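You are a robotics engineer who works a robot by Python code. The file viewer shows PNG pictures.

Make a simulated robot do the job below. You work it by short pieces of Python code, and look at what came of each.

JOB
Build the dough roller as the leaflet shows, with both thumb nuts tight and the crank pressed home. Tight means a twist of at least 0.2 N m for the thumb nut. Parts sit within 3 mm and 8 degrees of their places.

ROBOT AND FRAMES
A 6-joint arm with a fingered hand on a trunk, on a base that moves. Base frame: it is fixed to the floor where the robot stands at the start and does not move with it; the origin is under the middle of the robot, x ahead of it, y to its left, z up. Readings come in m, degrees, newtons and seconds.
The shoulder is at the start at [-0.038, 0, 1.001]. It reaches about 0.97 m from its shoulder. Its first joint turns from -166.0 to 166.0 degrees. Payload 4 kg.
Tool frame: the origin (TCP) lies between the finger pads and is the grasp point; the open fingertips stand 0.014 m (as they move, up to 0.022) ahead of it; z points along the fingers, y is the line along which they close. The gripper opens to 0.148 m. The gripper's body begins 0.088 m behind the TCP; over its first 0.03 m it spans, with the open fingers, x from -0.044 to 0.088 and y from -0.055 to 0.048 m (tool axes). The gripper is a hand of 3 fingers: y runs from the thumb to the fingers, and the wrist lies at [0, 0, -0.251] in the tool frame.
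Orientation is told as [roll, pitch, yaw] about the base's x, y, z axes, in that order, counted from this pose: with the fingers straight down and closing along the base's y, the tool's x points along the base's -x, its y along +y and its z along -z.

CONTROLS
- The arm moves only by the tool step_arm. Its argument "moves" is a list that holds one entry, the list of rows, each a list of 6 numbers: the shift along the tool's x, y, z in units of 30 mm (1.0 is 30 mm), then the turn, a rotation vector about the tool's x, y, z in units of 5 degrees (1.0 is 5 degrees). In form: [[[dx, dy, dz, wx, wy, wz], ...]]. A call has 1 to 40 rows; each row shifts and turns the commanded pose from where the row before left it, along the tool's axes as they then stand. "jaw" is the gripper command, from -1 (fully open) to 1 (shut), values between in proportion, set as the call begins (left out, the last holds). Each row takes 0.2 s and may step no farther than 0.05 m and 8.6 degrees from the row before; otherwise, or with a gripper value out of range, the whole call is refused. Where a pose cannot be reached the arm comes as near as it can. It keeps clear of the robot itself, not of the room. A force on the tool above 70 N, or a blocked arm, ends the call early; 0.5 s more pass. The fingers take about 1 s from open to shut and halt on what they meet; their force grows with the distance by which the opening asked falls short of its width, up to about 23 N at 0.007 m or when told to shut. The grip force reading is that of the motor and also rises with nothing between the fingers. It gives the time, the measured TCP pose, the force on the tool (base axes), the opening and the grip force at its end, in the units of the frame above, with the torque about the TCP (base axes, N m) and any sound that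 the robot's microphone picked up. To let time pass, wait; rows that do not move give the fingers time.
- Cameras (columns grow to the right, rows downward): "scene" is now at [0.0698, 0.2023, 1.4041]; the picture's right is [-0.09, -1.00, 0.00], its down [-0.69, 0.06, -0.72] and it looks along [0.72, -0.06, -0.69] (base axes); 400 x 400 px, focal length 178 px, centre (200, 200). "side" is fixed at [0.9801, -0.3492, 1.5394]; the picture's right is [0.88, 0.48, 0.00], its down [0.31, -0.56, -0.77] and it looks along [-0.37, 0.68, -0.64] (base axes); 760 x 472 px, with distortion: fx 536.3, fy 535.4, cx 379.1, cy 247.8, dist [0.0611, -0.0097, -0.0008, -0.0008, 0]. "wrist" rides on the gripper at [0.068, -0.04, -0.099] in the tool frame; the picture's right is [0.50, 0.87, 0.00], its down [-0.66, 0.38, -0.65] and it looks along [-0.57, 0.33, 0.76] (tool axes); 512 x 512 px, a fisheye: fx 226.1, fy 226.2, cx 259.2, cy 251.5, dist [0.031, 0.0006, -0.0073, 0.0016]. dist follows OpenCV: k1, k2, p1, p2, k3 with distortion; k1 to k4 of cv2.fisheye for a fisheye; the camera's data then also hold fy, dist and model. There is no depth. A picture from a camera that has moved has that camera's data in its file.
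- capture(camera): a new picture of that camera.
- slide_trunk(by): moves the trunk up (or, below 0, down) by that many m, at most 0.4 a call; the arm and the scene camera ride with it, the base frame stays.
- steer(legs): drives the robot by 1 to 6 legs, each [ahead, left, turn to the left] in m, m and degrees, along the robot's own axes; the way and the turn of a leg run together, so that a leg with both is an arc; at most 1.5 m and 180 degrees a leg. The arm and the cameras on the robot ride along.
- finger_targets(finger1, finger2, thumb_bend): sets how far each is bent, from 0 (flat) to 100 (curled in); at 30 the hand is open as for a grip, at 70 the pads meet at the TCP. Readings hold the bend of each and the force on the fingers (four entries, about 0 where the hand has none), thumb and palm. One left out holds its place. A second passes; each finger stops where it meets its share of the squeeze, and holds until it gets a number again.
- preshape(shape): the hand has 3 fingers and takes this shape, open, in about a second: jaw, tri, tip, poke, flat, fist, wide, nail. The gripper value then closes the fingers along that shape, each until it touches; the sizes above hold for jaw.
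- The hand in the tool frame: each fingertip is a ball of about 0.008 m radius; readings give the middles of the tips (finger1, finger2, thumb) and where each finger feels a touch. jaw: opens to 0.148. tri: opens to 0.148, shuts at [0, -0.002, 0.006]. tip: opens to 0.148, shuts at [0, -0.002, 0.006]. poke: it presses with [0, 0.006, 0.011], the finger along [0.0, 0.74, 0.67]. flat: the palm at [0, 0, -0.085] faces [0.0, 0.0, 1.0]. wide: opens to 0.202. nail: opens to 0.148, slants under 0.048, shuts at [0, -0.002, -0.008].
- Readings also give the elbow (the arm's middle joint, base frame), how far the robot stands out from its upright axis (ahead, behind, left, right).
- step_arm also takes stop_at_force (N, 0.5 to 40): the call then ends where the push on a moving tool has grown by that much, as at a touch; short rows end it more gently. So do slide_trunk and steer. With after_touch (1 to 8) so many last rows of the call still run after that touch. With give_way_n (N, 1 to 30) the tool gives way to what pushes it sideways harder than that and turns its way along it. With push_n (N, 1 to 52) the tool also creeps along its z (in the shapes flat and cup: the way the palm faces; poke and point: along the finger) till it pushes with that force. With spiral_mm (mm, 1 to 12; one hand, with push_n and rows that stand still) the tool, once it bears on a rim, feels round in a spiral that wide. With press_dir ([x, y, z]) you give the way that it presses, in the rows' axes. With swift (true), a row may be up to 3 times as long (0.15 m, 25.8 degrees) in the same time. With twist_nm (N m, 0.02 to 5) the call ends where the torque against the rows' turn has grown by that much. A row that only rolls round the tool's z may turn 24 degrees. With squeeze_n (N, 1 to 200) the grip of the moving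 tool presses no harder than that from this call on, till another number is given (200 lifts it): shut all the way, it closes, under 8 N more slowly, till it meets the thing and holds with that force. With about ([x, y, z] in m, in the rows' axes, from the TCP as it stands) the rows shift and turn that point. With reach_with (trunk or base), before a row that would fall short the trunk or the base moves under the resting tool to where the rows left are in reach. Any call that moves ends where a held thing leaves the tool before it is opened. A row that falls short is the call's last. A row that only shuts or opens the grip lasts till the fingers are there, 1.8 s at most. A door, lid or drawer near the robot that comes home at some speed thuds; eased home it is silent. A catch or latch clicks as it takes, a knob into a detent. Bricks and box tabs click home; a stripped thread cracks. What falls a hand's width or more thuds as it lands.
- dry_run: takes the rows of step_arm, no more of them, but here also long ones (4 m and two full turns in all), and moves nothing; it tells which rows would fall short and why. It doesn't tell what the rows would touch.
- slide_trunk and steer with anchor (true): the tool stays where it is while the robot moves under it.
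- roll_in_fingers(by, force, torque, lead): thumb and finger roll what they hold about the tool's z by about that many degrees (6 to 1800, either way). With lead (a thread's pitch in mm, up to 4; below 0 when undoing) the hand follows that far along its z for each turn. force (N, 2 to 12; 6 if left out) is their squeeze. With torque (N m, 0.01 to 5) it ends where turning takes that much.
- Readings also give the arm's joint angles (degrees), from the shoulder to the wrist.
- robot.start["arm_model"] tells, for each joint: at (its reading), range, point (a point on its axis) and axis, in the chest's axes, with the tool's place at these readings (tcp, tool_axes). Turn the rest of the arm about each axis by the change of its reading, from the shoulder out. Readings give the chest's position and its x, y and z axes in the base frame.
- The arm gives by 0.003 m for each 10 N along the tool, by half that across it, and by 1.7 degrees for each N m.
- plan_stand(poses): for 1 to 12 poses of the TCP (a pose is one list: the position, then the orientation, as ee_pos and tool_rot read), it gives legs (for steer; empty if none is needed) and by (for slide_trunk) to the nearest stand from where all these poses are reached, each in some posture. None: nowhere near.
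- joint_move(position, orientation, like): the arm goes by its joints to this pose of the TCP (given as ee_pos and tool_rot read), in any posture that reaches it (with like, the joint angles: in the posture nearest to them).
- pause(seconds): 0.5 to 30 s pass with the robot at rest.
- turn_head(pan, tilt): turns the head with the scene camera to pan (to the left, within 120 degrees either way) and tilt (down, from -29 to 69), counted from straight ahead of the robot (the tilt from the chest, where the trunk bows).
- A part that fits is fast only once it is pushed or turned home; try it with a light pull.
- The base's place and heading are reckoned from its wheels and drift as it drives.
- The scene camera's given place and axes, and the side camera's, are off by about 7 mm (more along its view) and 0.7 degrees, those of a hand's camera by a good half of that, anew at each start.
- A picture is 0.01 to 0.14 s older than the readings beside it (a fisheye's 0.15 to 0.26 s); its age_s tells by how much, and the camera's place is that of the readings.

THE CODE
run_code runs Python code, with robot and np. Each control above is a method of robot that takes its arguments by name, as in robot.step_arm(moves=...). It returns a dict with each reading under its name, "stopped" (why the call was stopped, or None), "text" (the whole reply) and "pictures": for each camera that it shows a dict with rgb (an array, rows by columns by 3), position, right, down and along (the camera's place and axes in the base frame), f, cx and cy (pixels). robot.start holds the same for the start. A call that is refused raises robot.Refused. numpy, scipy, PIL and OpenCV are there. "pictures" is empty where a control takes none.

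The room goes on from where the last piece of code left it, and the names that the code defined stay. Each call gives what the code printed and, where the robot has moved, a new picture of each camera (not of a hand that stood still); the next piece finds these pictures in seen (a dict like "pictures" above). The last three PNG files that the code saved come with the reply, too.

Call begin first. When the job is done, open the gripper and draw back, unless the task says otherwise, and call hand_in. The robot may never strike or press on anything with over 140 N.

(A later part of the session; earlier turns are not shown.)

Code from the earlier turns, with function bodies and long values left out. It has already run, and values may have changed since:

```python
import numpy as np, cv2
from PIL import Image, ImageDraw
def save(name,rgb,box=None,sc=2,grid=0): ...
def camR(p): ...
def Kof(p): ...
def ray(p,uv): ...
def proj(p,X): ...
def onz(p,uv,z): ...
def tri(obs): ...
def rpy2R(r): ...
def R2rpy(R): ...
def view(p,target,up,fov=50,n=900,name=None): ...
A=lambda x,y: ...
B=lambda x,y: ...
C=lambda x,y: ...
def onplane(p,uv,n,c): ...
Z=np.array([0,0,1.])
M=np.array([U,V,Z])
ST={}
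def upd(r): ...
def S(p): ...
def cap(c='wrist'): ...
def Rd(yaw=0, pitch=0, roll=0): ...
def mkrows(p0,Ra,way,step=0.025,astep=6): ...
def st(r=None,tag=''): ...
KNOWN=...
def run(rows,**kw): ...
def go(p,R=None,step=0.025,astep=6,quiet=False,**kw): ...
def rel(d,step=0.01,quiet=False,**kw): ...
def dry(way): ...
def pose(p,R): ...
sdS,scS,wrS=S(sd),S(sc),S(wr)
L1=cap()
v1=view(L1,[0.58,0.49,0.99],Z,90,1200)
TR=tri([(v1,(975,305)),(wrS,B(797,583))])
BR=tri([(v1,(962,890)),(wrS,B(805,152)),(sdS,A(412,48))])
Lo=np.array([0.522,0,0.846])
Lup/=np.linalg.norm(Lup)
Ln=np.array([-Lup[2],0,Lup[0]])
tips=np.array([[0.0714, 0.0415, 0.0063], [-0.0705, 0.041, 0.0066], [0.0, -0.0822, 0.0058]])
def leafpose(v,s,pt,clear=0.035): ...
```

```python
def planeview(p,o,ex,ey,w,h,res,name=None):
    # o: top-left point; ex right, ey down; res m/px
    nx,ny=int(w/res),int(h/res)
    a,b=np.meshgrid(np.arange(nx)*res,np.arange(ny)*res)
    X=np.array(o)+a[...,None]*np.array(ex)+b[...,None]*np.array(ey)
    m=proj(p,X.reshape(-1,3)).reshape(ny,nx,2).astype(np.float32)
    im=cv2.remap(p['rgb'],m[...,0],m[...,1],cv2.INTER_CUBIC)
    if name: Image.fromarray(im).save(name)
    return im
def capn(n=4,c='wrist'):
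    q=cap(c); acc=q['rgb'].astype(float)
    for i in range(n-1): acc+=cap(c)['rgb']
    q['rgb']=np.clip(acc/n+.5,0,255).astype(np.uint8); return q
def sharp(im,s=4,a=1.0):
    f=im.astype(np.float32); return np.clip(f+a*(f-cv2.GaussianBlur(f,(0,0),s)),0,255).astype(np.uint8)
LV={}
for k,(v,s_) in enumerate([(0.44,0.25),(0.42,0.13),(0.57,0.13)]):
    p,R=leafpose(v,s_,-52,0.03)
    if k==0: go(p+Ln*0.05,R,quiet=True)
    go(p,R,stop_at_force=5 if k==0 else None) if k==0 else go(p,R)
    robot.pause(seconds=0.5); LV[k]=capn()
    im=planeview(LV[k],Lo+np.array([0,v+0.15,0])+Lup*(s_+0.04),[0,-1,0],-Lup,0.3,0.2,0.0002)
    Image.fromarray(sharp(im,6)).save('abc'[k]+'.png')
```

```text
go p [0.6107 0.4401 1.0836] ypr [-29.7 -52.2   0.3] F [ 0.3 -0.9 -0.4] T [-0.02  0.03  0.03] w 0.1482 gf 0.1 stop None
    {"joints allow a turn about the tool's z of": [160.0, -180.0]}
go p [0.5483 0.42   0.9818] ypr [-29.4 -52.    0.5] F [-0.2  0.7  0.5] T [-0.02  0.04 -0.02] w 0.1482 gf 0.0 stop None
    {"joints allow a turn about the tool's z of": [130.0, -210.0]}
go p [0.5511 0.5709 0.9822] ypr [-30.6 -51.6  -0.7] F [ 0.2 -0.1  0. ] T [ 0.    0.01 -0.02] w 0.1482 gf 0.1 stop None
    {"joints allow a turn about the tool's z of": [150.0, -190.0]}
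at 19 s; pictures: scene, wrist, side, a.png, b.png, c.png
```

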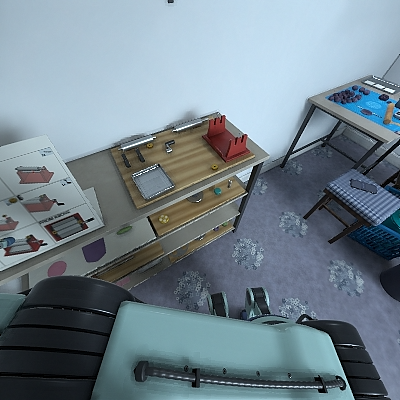

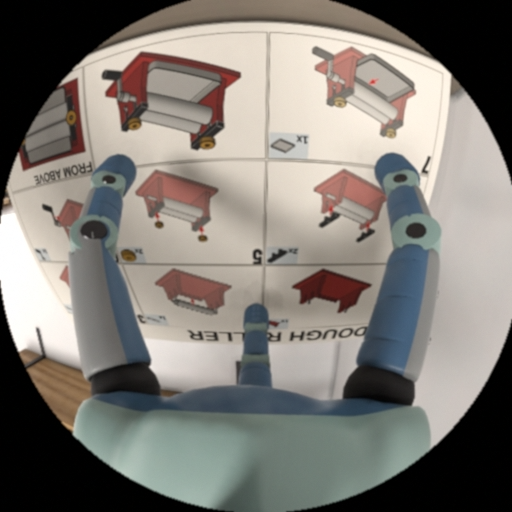

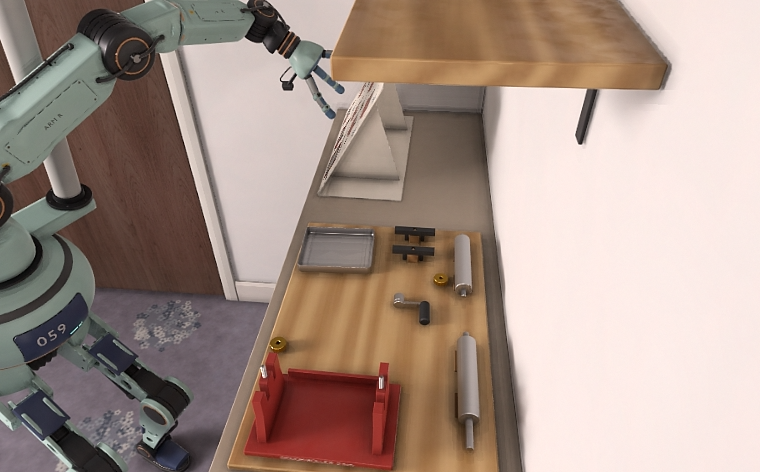

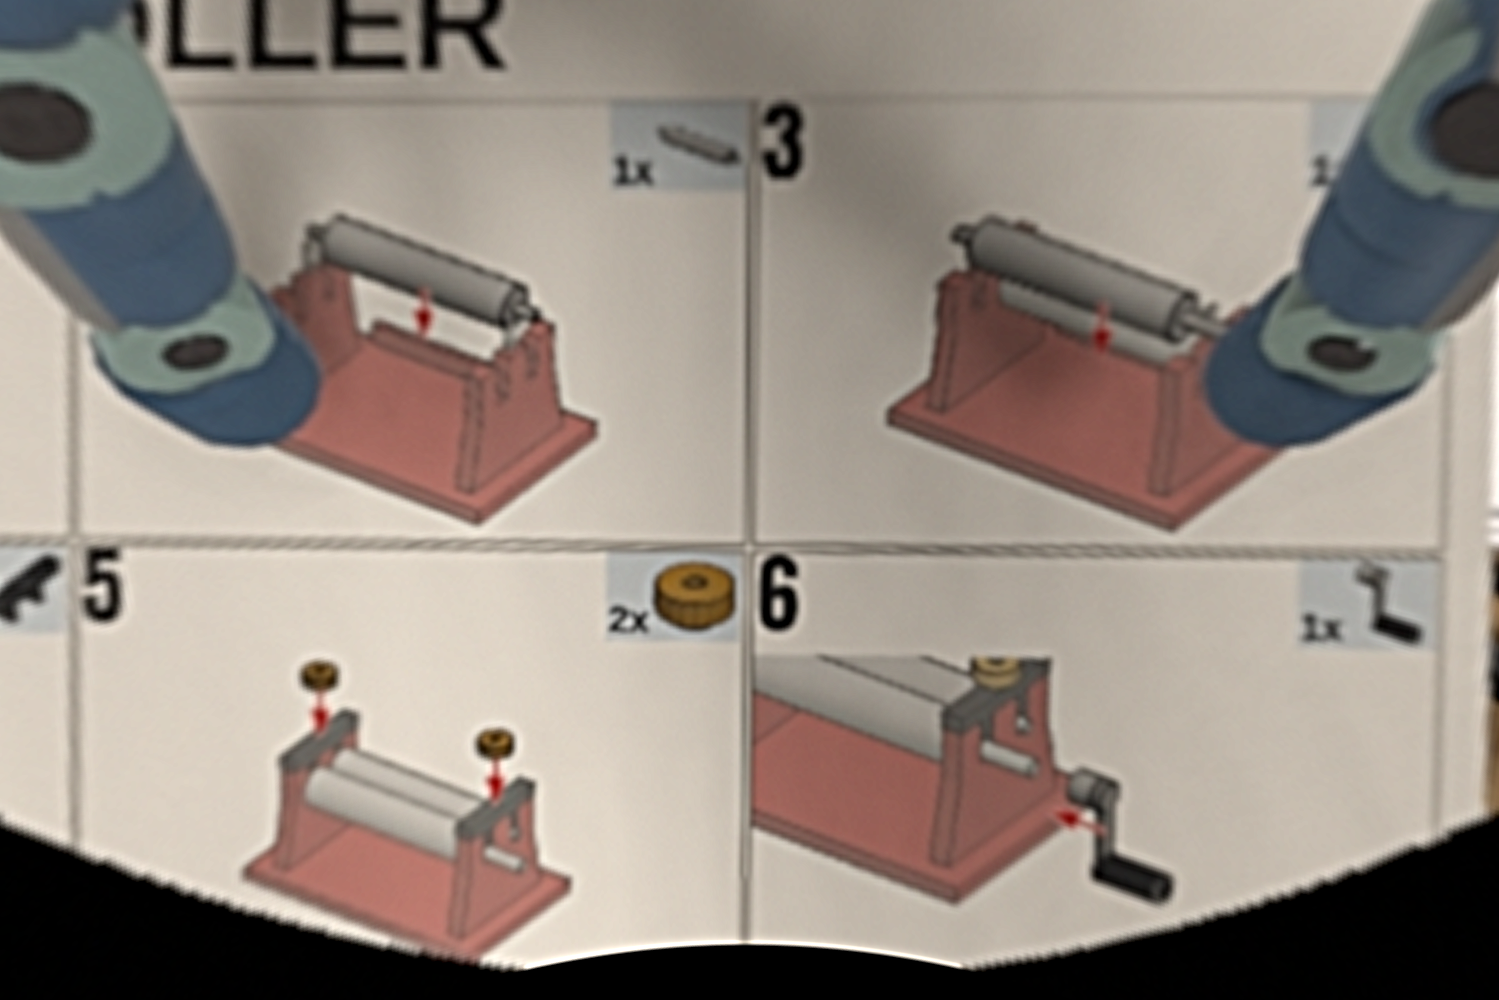

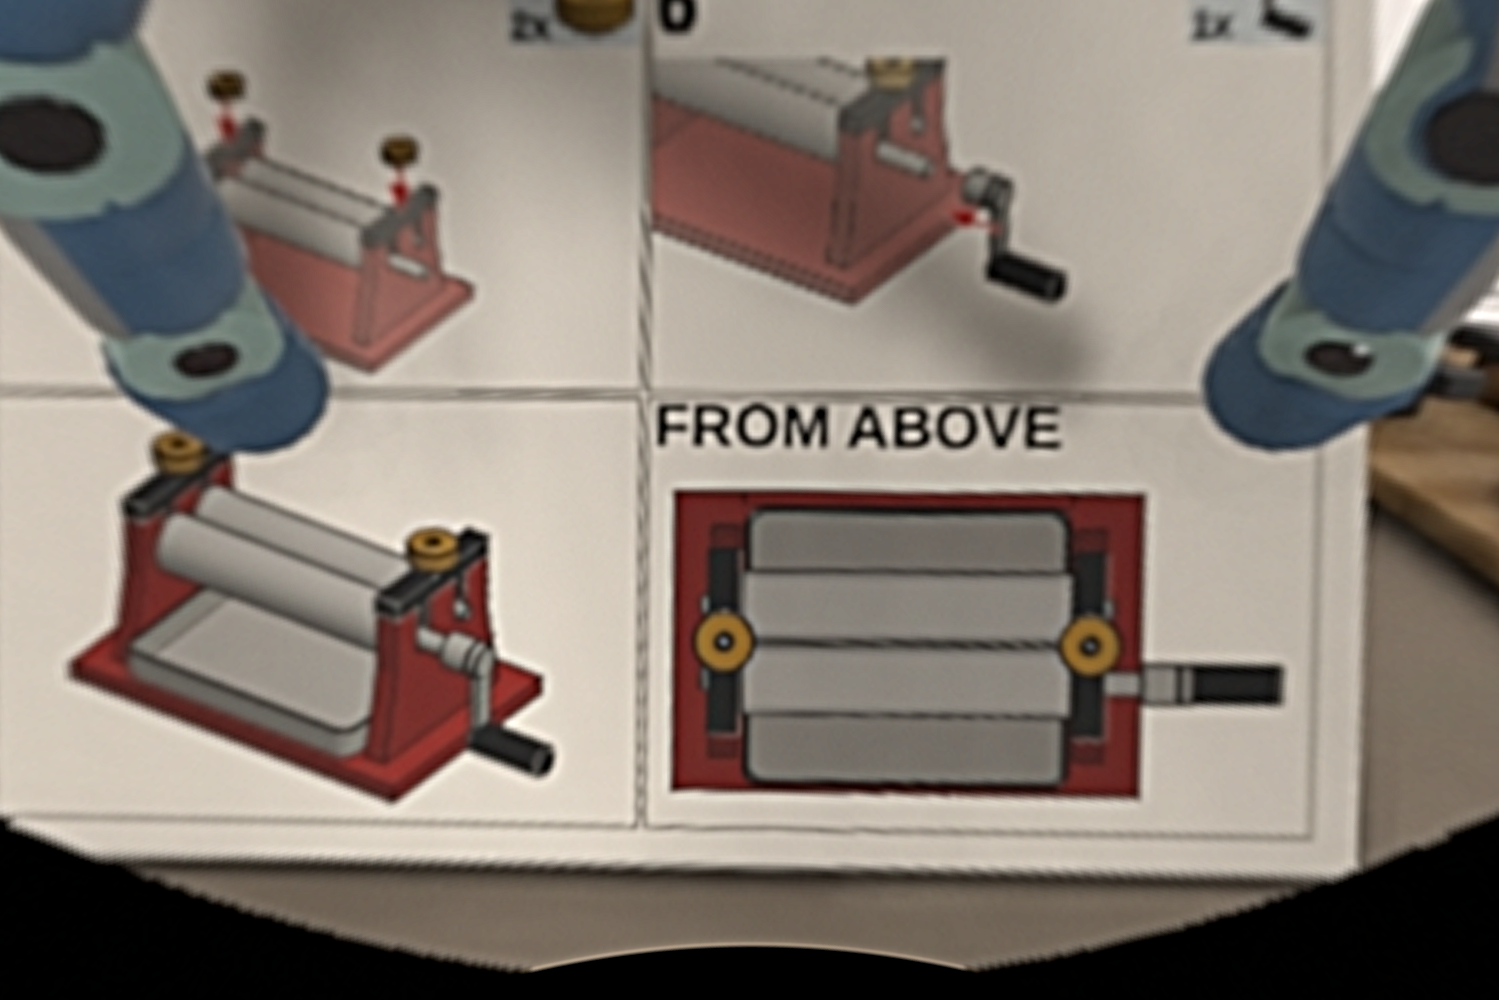

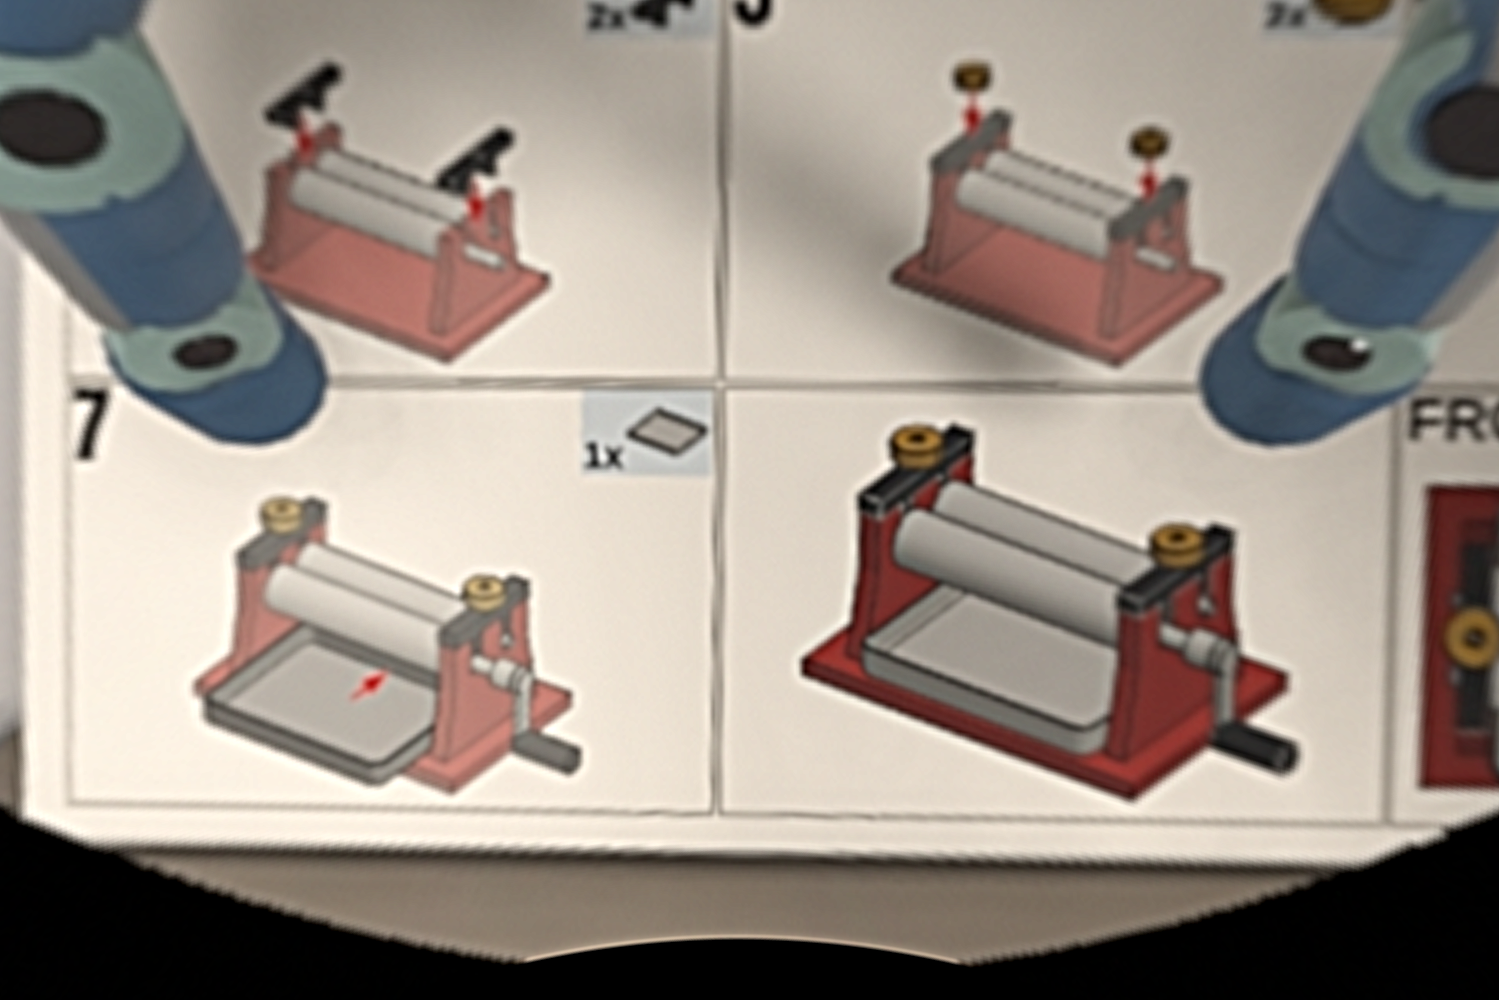

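```python
go(ST['p']+Ln*0.08,None,quiet=True); go([0.44,0.40,1.08],Rd(-30,-20),quiet=True); go([0.42,0.15,1.08],Rd(-30,0))
poses=[pose([0.855,0.06,0.87],Rd(90,-10)),pose([0.855,-0.22,0.87],Rd(90,-10)),pose([0.72,-0.27,1.0],Rd(0)),pose([0.77,0.14,0.87],Rd(0)),pose([0.56,-0.27,1.0],Rd(0)),pose([0.80,-0.29,0.93],Rd(0)),pose([0.64,-0.45,0.88],Rd(0,0,30))]
print(robot.plan_stand(poses=poses))
print(ST['r']['text'])
```

```text
go p [0.477  0.5517 1.0285] ypr [-30.4 -48.5  -0.1] F [ 0.8  0.8 -0.1] T [ 0.    0.   -0.01] w 0.1482 gf 0.1 stop None
    {'out of reach, approached as far as the arm can': "row 1 (row 1: the arm would meet the robot's body; short by 0.024 m and 3.0 degrees)", "joints allow a turn about the tool's z of": [140.0, -190.0]}
{'stopped': None, 'text': 'legs: [[0.3, -0.15, 0.0], [0.0, 0.0, -30.0]]\nby: 0.1', 'legs': [[0.3, -0.15, 0.0], [0.0, 0.0, -30.0]], 'by': 0.1, 'pictures': {}}
clock: 21.4
ee_pos: [0.2199, 0.6954, 1.0285]
tool_rot: [29.7, -40.3, -18.2]
force: [0.4, 1.0, -0.1]
ft_torque: [0.0, 0.0, -0.01]
gripper_width: 0.1482
gripper_force: 0.1
shape: jaw
bend: [30.0, 30.0, 30.0]
finger forces: [0.1, 0.0, 0.0, 0.0, 0.0, 0.0]
fingertips: [[0.0714, 0.0415, 0.0063], [-0.0705, 0.041, 0.0066], [0.0, -0.0822, 0.0058]]
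joint angles: [-85.8, 42.2, 0.0, 61.5, -61.9, 62.3, 24.9]
elbow: [0.0315, 0.2787, 1.2425]
out of reach, approached as far as the arm can: row 1 (row 1: the arm would meet the robot's body; short by 0.024 m and 3.0 degrees)
joints allow a turn about the tool's z of: [140.0, -190.0]
trunk travel left (down, up): [-0.15, 0.167]
robot x, y, heading: [0.0017, -0.001, 0.1]
stands out: [0.288, 0.316, 0.766, 0.26]
chest position: [-0.0672, 0.0003, 1.0063]
chest axes: [[0.9806, 0.0, -0.1961], [0.0, 1.0, 0.0001], [0.1961, -0.0001, 0.9806]]
head pan, tilt: [-7.5, 55.9]
at 21 s; pictures: scene, wrist, side
```

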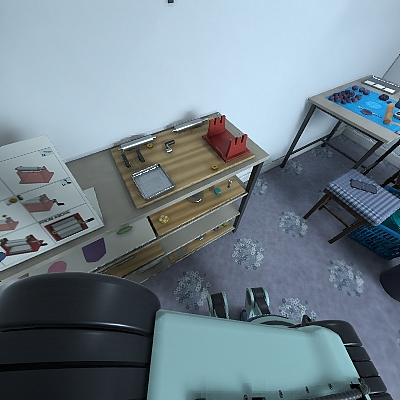

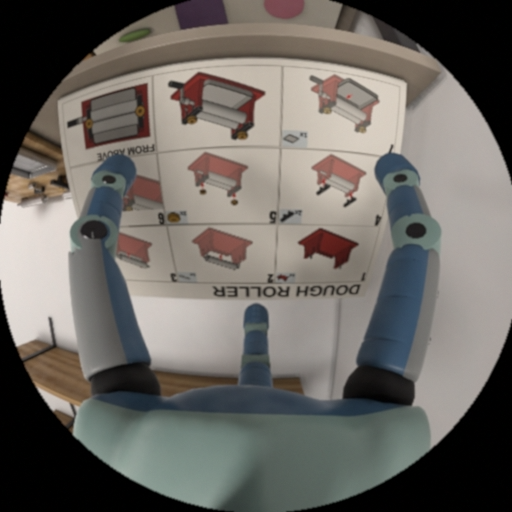

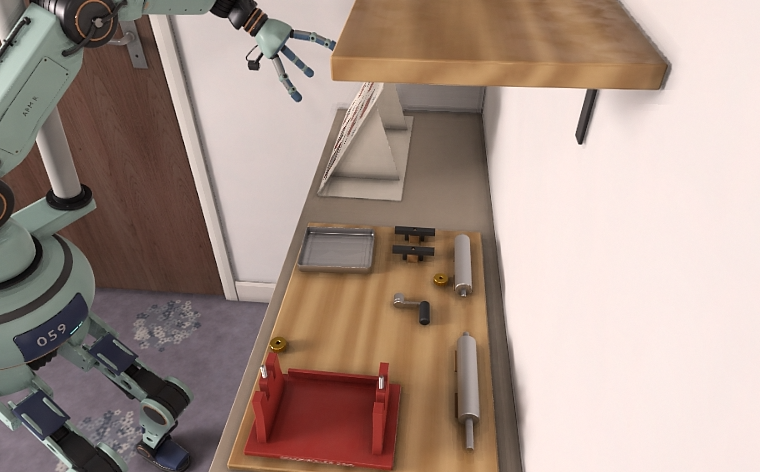

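```python
for way in [[([0.46,0.52,1.03],Rd(-30,-25)),([0.44,0.40,1.06],Rd(-30,-10)),([0.42,0.15,1.08],Rd(-30,0))],
            [([0.48,0.54,1.03],Rd(-30,-30)),([0.48,0.40,1.06],Rd(-30,-10)),([0.44,0.15,1.08],Rd(-30,0))]]:
    r=robot.dry_run(moves=[mkrows(ST['p'],ST['R'],way,0.04,8)]); print(r['text'])
```

```text
every row is in reach
fingertips at the last pose, as now bent (base frame): [[0.261, 0.355, 1.074], [0.402, 0.338, 1.074], [0.316, 0.224, 1.074]]
every row is in reach
fingertips at the last pose, as now bent (base frame): [[0.279, 0.363, 1.074], [0.42, 0.346, 1.074], [0.335, 0.232, 1.074]]
at 21 s; pictures: scene, wrist, side
```

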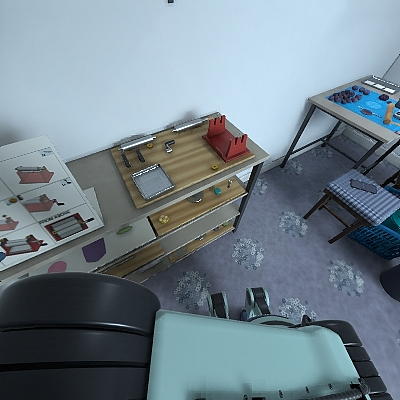

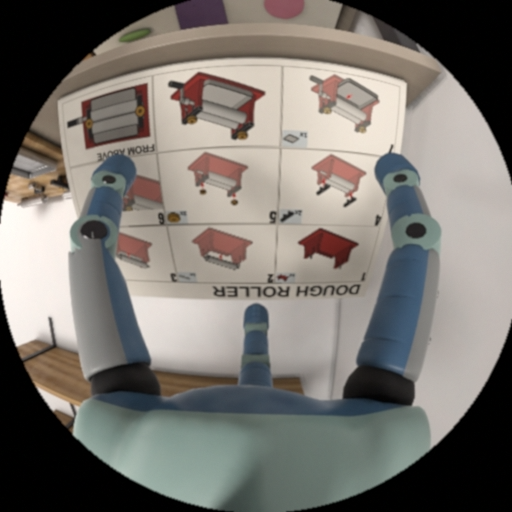

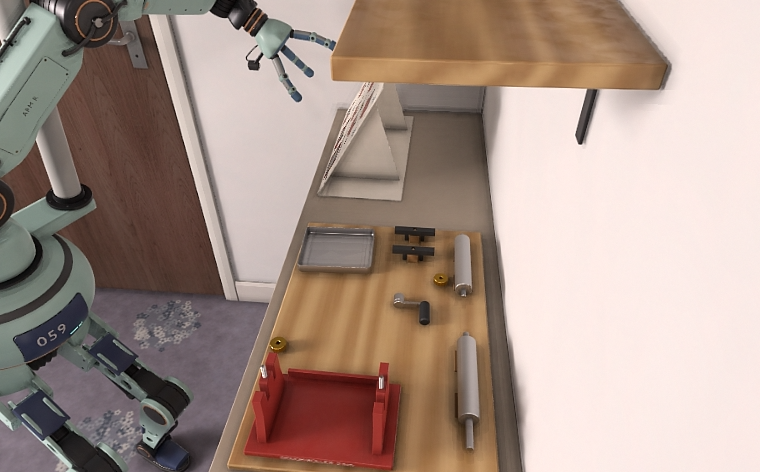

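```python
def go(p,R=None,step=0.025,astep=6,quiet=False,**kw):
    r=run(mkrows(ST['p'],ST['R'],[(p,R)],step,astep),**kw)
    short=[k for k in r if 'out of reach' in k]
    if not quiet or r.get('stopped') or short: st(r,'go')
    if short: raise RuntimeError('fell short')
    return r
KNOWN.add("joints allow a turn about the tool's z of")
go([0.46,0.52,1.03],Rd(-30,-25),quiet=True); go([0.44,0.40,1.06],Rd(-30,-10),quiet=True)
go([0.36,0.36,1.08],Rd(-30,0)); print(ST['r']['stands out'])
go([0.38,0.0,1.08],Rd(-30,0)); print(ST['r']['stands out'])
go([0.25,-0.40,1.08],Rd(-30,0)); print(ST['r']['stands out'])
print(ST['r']['text'])
```

```text
go p [0.3591 0.3589 1.0784] ypr [-30.1  -0.4  -0. ] F [ 0.4 -0.3 -0.3] T [ 0.01 -0.   -0.02] w 0.1482 gf 0.0 stop None
[0.275, 0.316, 0.533, 0.26]
go p [0.3616 0.3259 1.0787] ypr [-29.9  -0.4   0. ] F [-0.2 -0.2 -0.3] T [0.   0.01 0.  ] w 0.1482 gf 0.0 stop None
    {'out of reach, approached as far as the arm can': "row 2 (row 2: the arm would meet the robot's body; short by 0.014 m and 0.0 degrees)"}
Traceback (most recent call last):
  File "code12", line 11, in <module>
    go([0.38,0.0,1.08],Rd(-30,0)); print(ST['r']['stands out'])
    ~~^^^^^^^^^^^^^^^^^^^^^^^^^^^
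  File "code12", line 6, in go
    if short: raise RuntimeError('fell short')
              ^^^^^^^^^^^^^^^^^^^^^^^^^^^^^^^^
RuntimeError: fell short
at 26 s; pictures: scene, wrist, side
```

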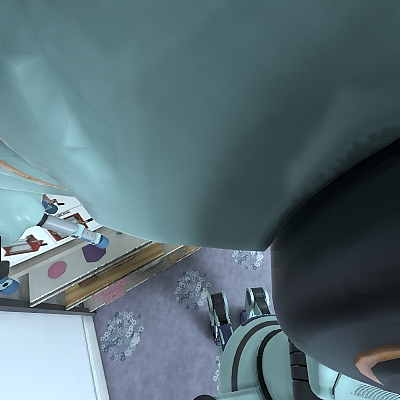

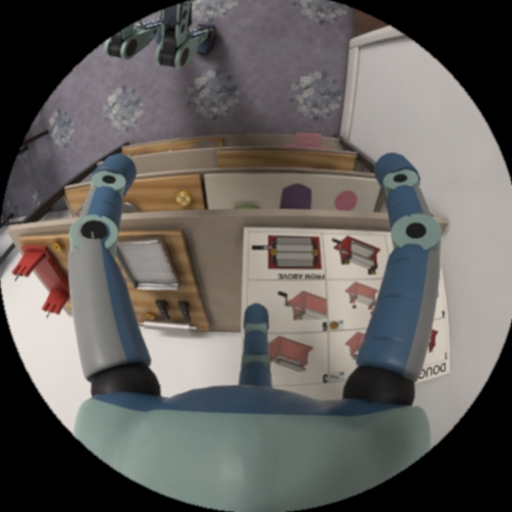

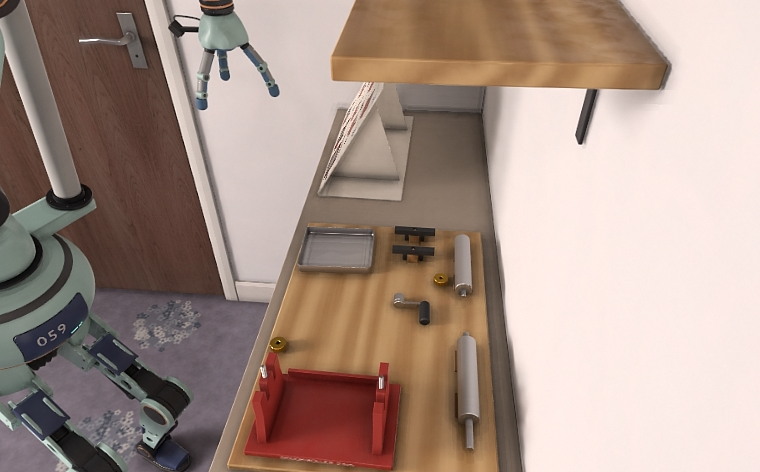

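```python
def ok(way,step=0.04,astep=8,verbose=True):
    rows=mkrows(ST['p'],ST['R'],way,step,astep)
    if len(rows)>40: rows=mkrows(ST['p'],ST['R'],way,0.1,20)
    t=robot.dry_run(moves=[rows])['text'].split('\n')[0]
    g=t.startswith('every row')
    if verbose and not g: print(t)
    return g
def path(way,step=0.025,astep=6,**kw):
    if not ok(way): raise RuntimeError('not in reach')
    r=run(mkrows(ST['p'],ST['R'],way,step,astep),**kw); st(r,'path')
    if [k for k in r if 'out of reach' in k]: raise RuntimeError('fell short')
    return r
path([([0.44,0.35,1.06],Rd(-30)),([0.44,0.1,1.06],Rd(-30)),([0.40,-0.1,1.08],Rd(-30)),([0.15,-0.40,1.08],Rd(-60))])
print(ST['r']['text'])
```

```text
path p [ 0.1481 -0.4001  1.0836] ypr [-60.1   0.    0.1] F [ 0.6  0.2 -1.2] T [-0.03 -0.02  0.01] w 0.1482 gf 0.0 stop None
clock: 34.5
ee_pos: [0.2943, -0.3089, 1.0836]
tool_rot: [0.0, 0.1, -36.8]
force: [0.5, 0.4, -1.2]
ft_torque: [-0.02, -0.03, 0.01]
gripper_width: 0.1482
gripper_force: 0.0
shape: jaw
bend: [30.0, 30.0, 30.0]
finger forces: [0.0, 0.1, 0.0, 0.1, 0.0, 0.0]
fingertips: [[0.0714, 0.0415, 0.0063], [-0.0705, 0.041, 0.0066], [0.0, -0.0822, 0.0058]]
joint angles: [49.9, 3.1, 0.0, 89.7, 8.7, 80.1, -104.1]
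elbow: [0.0717, -0.0473, 1.3565]
joints allow a turn about the tool's z of: [270.0, -60.0]
trunk travel left (down, up): [-0.15, 0.167]
robot x, y, heading: [0.0017, -0.001, 0.1]
stands out: [0.386, 0.316, 0.343, 0.388]
chest position: [-0.0672, 0.0005, 1.0063]
chest axes: [[0.9806, 0.0, -0.1961], [0.0, 1.0, -0.0001], [0.1961, 0.0001, 0.9806]]
head pan, tilt: [-7.5, 55.9]
at 34 s; pictures: scene, wrist, side
```

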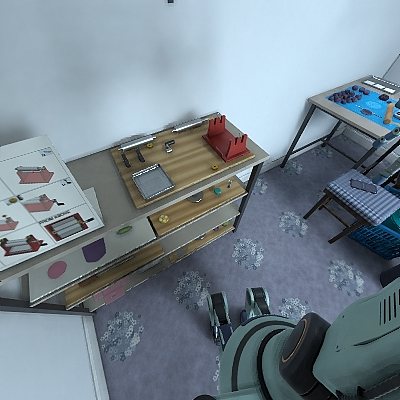

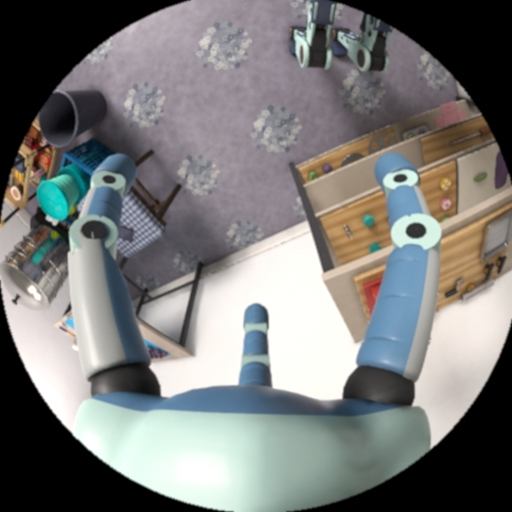

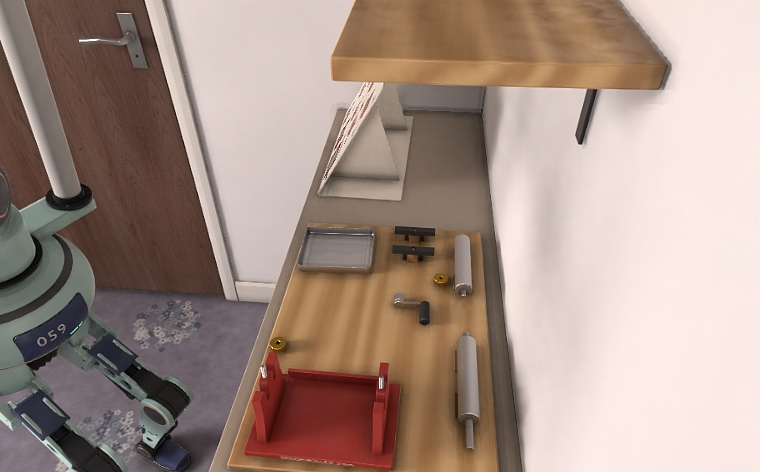

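```python
ims=[]
for pan,tilt in [(115,45),(60,50),(-115,40)]:
    r=robot.turn_head(pan=pan,tilt=tilt); print(r['head pan, tilt']); p=robot.capture(camera='scene')['pictures']['scene']; ims.append(p['rgb'])
save('a.png',np.hstack(ims),sc=1.3)
r=robot.turn_head(pan=-60,tilt=40); print(r['head pan, tilt'])
```

```text
[115.1, 45.0]
[60.0, 50.0]
[-114.9, 39.9]
[-60.0, 40.0]
at 43 s; pictures: scene, wrist, side, a.png
```

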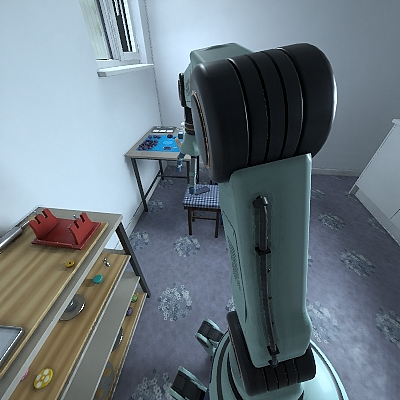

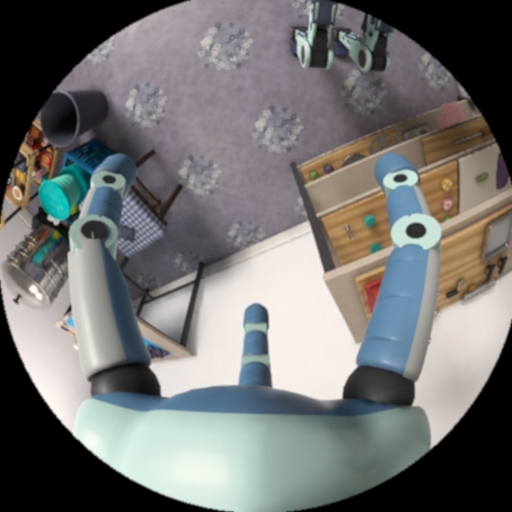

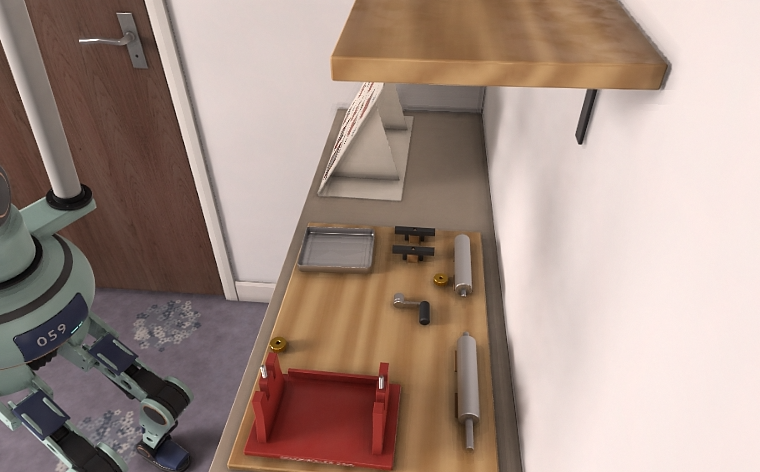

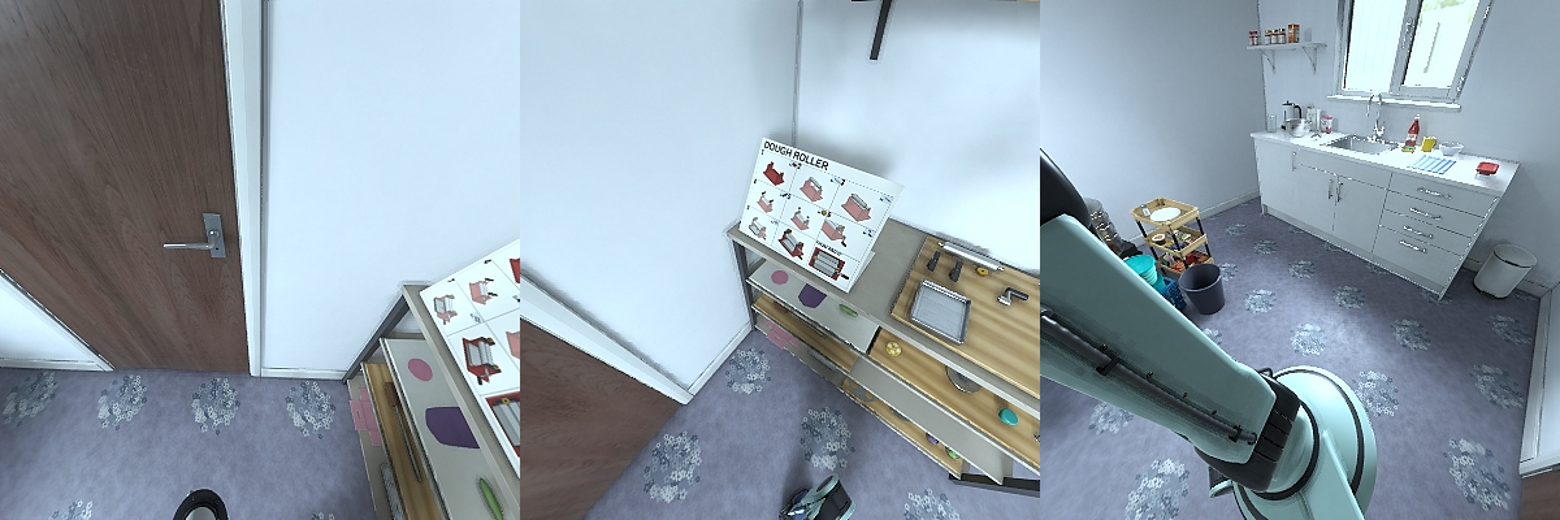

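```python
path([([0.0,-0.42,1.08],Rd(-85)),([-0.18,-0.37,1.08],Rd(-120))])
r=upd(robot.steer(legs=[[0,0,113.2]])); st(); print(r['robot x, y, heading'],r['stands out'])
x,y,h=r['robot x, y, heading']; c=M@np.array([x,y,0]); print(c)
r=upd(robot.steer(legs=[[float(-0.09-c[1]),float(-(0.12-c[0])),float(113.3-h)]])); st(); print(r['robot x, y, heading'],r['stands out'])
```

```text
path p [-0.1779 -0.371   1.0802] ypr [-120.1   -0.    -0.4] F [-0.3  0.3  0.3] T [-0.03  0.03 -0.01] w 0.1482 gf 0.1 stop None
 p [ 0.4129 -0.018   1.0807] ypr [-6.7 -0.3 -0. ] F [ 0.1 -0.   0.9] T [-0.03  0.    0.01] w 0.1482 gf 0.1 stop None
[-0.0031, 0.0014, 113.4] [0.26, 0.316, 0.35, 0.499]
[-0.0023  0.0025  0.    ]
 p [ 0.5331 -0.1082  1.0803] ypr [-6.8 -0.3 -0. ] F [-1.  -0.2  0.6] T [-0.03  0.01  0.02] w 0.1482 gf 0.1 stop None
[0.146, -0.0356, 113.3] [0.26, 0.316, 0.35, 0.499]
at 54 s; pictures: scene, wrist, side
```

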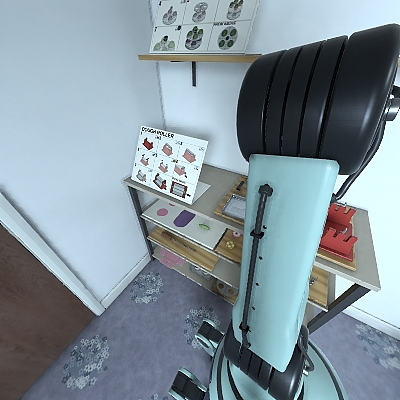

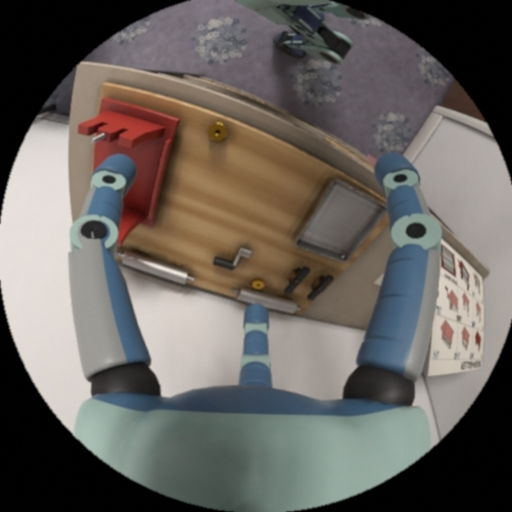

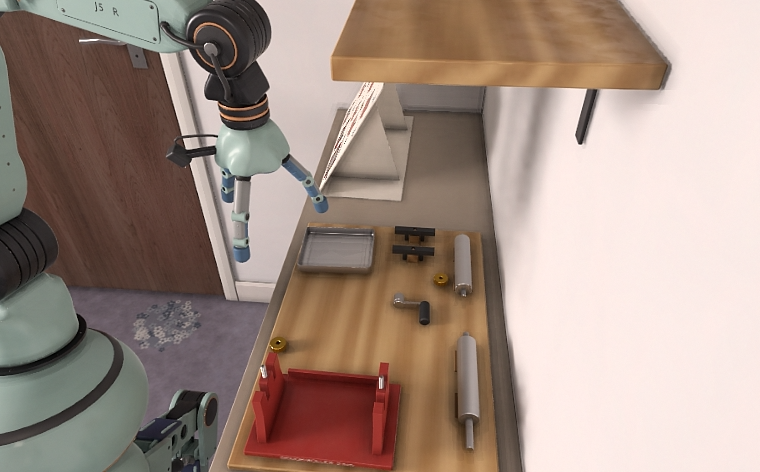

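```python
w=cap()
for uv in [(80,63),(200,76),(300,115),(104,84),(218,130)]: print(uv,onz(w,uv,0.845))
r=upd(robot.steer(legs=[[0,-0.085,0]])); st(); print(r['text'])
```

```text
(80, 63) [ 0.4864 -0.4261  0.845 ]
(200, 76) [ 0.4731 -0.2202  0.845 ]
(300, 115) [ 0.4727 -0.0718  0.845 ]
(104, 84) [ 0.5156 -0.3678  0.845 ]
(218, 130) [ 0.5391 -0.1695  0.845 ]
 p [ 0.6197 -0.1087  1.0801] ypr [-6.8 -0.2 -0. ] F [ 0.7 -0.3  0.7] T [-0.01  0.03  0.02] w 0.1482 gf 0.0 stop None
clock: 54.8
ee_pos: [0.6122, 0.1453, 1.0801]
tool_rot: [0.0, -0.2, 16.5]
force: [0.8, 0.0, 0.7]
ft_torque: [-0.02, 0.02, 0.02]
gripper_width: 0.1482
gripper_force: 0.0
shape: jaw
bend: [30.0, 30.0, 30.0]
finger forces: [0.0, 0.1, 0.0, 0.1, 0.0, 0.0]
fingertips: [[0.0714, 0.0415, 0.0063], [-0.0705, 0.041, 0.0066], [0.0, -0.0822, 0.0058]]
joint angles: [96.2, 4.7, 0.0, 98.6, 11.6, 78.0, -92.1]
elbow: [0.2751, 0.0488, 1.3628]
trunk travel left (down, up): [-0.15, 0.167]
robot x, y, heading: [0.2257, -0.0015, 113.1]
stands out: [0.26, 0.316, 0.348, 0.501]
chest position: [0.254, -0.0626, 1.0067]
chest axes: [[-0.3878, 0.9007, -0.196], [-0.9186, -0.3952, 0.0014], [-0.0762, 0.1806, 0.9806]]
head pan, tilt: [-60.0, 40.0]
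at 55 s; pictures: scene, wrist, side
```

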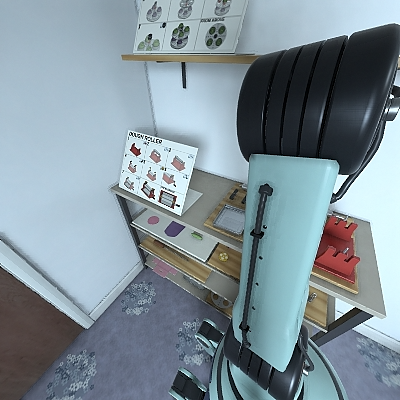

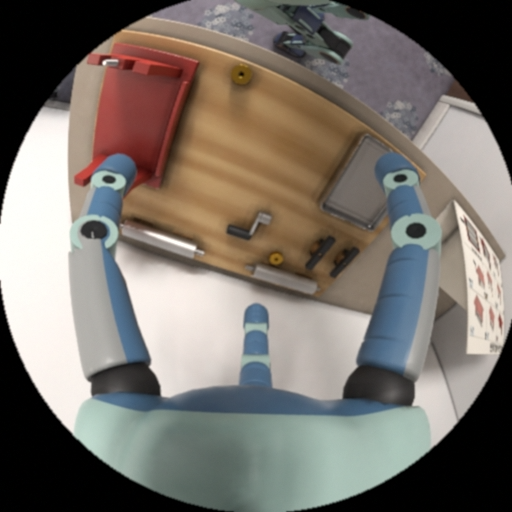

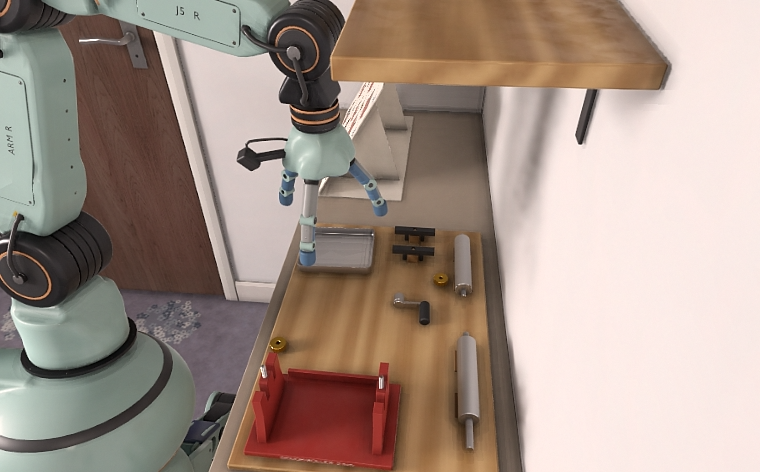

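```python
r=upd(robot.steer(legs=[[0,0.012,0]])); st(); print(r['robot x, y, heading'])
path([([0.58,-0.11,1.02],Rd(-30))])
robot.pause(seconds=0.5)
w=capn(3)
def top(p,u0,u1,v0,v1,z,res,name=None,grid=0.02,sh=True):
    # picture: right = -v, up = +u
    im=planeview(p,[u1,v1,z],[0,-1,0],[-1,0,0],v1-v0,u1-u0,res)
    if sh: im=sharp(im,0.0008/res,0.8)
    I=Image.fromarray(im); d=ImageDraw.Draw(I)
    if grid:
        for v in np.arange(np.ceil(v0/grid)*grid,v1,grid):
            X=(v1-v)/res; d.line([(X,0),(X,10)],fill=(0,255,0)); d.text((X-12,12),'%.3f'%v,fill=(0,255,0))
        for u in np.arange(np.ceil(u0/grid)*grid,u1,grid):
            Y=(u1-u)/res; d.line([(0,Y),(10,Y)],fill=(0,255,0)); d.text((12,Y-5),'%.3f'%u,fill=(0,255,0))
    if name: I.save(name)
    return I
top(w,0.44,0.94,-0.44,0.24,0.852,0.0005,'a.png',0.04);
```

```text
p [ 0.6072 -0.108   1.0812] ypr [-6.8 -0.3 -0. ] F [ 0.1 -0.  -0.2] T [-0.02  0.01 -0.01] w 0.1482 gf 0.1 stop None
[0.2148, -0.0071, 113.3]
path p [ 0.5789 -0.111   1.0189] ypr [-30.1  -0.1   0.4] F [-0.1 -0.2 -0.1] T [-0.01 -0.02 -0.02] w 0.1482 gf 0.0 stop None
at 58 s; pictures: scene, wrist, side, a.png
```

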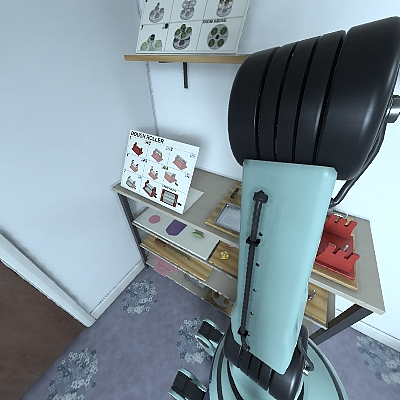

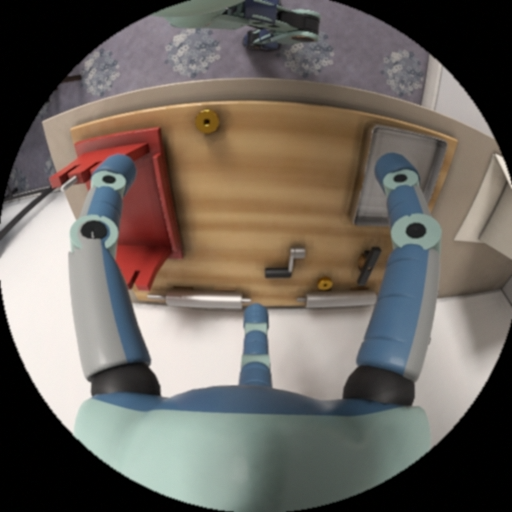

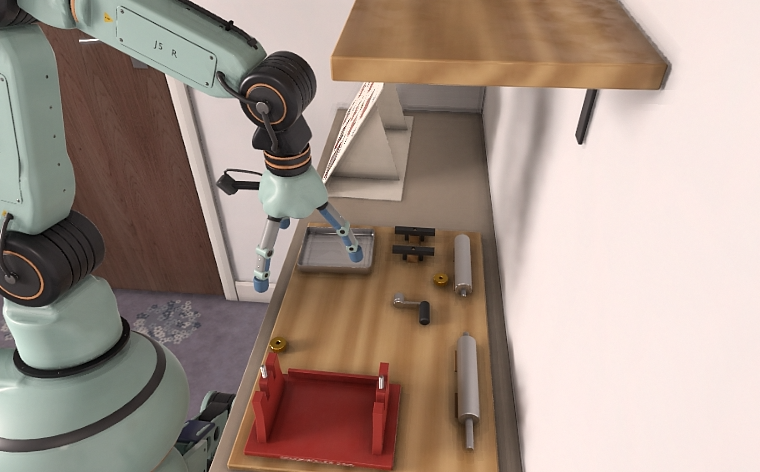

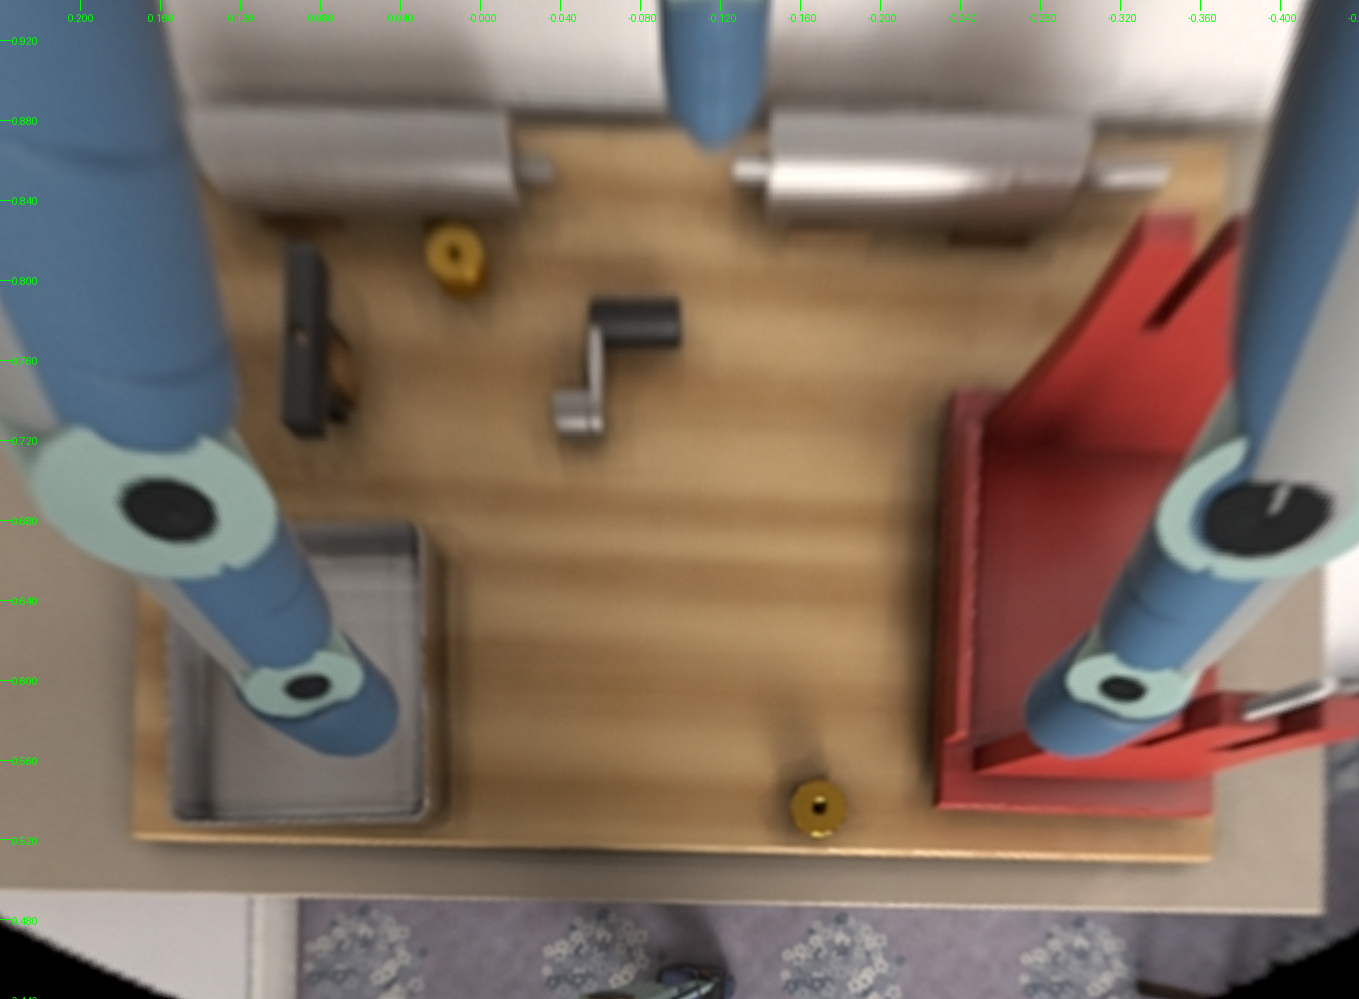

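```python
VW={'A':w}
def shot(k,p,R,n=3):
    path([(p,R)]); upd(robot.pause(seconds=0.5)); VW[k]=capn(n); return VW[k]
shot('B',[0.63,-0.27,1.02],Rd(-30))
shot('C',[0.63,-0.30,1.02],Rd(55))
shot('D',[0.63,-0.10,1.0],Rd(55))
shot('E',[0.63,-0.10,1.0],Rd(-120))
shot('F',[0.63,-0.27,1.02],Rd(-120))
shot('G',[0.66,-0.27,1.02],Rd(-210))
shot('H',[0.62,-0.10,0.96],Rd(-210)) if False else None
save('a.png',np.vstack([np.hstack([VW[k]['rgb'] for k in 'BCD']),np.hstack([VW[k]['rgb'] for k in 'EFG'])]),sc=1)
```

```text
path p [ 0.6321 -0.2695  1.0204] ypr [-30.    0.2  -0.1] F [-0.8 -0.2  0.1] T [-0.02  0.03  0.01] w 0.1482 gf 0.0 stop None
would fall short: row 11 (row 11: joint 6 at its end (1 is at the shoulder); short by 0.002 m and 3.0 degrees; no clear posture reaches the last pose from here; it does with the base 0.0 m ahead and 0.1 to the left; it does with the tool turned by [-13.0, -8.0, 0.0] degrees about the base axes; with reach_with the robot looks for a place from which the rows are in reach)
Traceback (most recent call last):
  File "code18", line 6, in <module>
    shot('C',[0.63,-0.30,1.02],Rd(55))
    ~~~~^^^^^^^^^^^^^^^^^^^^^^^^^^^^^^
  File "code18", line 4, in shot
    path([(p,R)]); upd(robot.pause(seconds=0.5)); VW[k]=capn(n); return VW[k]
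    ~~~~^^^^^^^^^
  File "code13", line 10, in path
    if not ok(way): raise RuntimeError('not in reach')
                    ^^^^^^^^^^^^^^^^^^^^^^^^^^^^^^^^^^
RuntimeError: not in reach
at 60 s; pictures: scene, wrist, side
```

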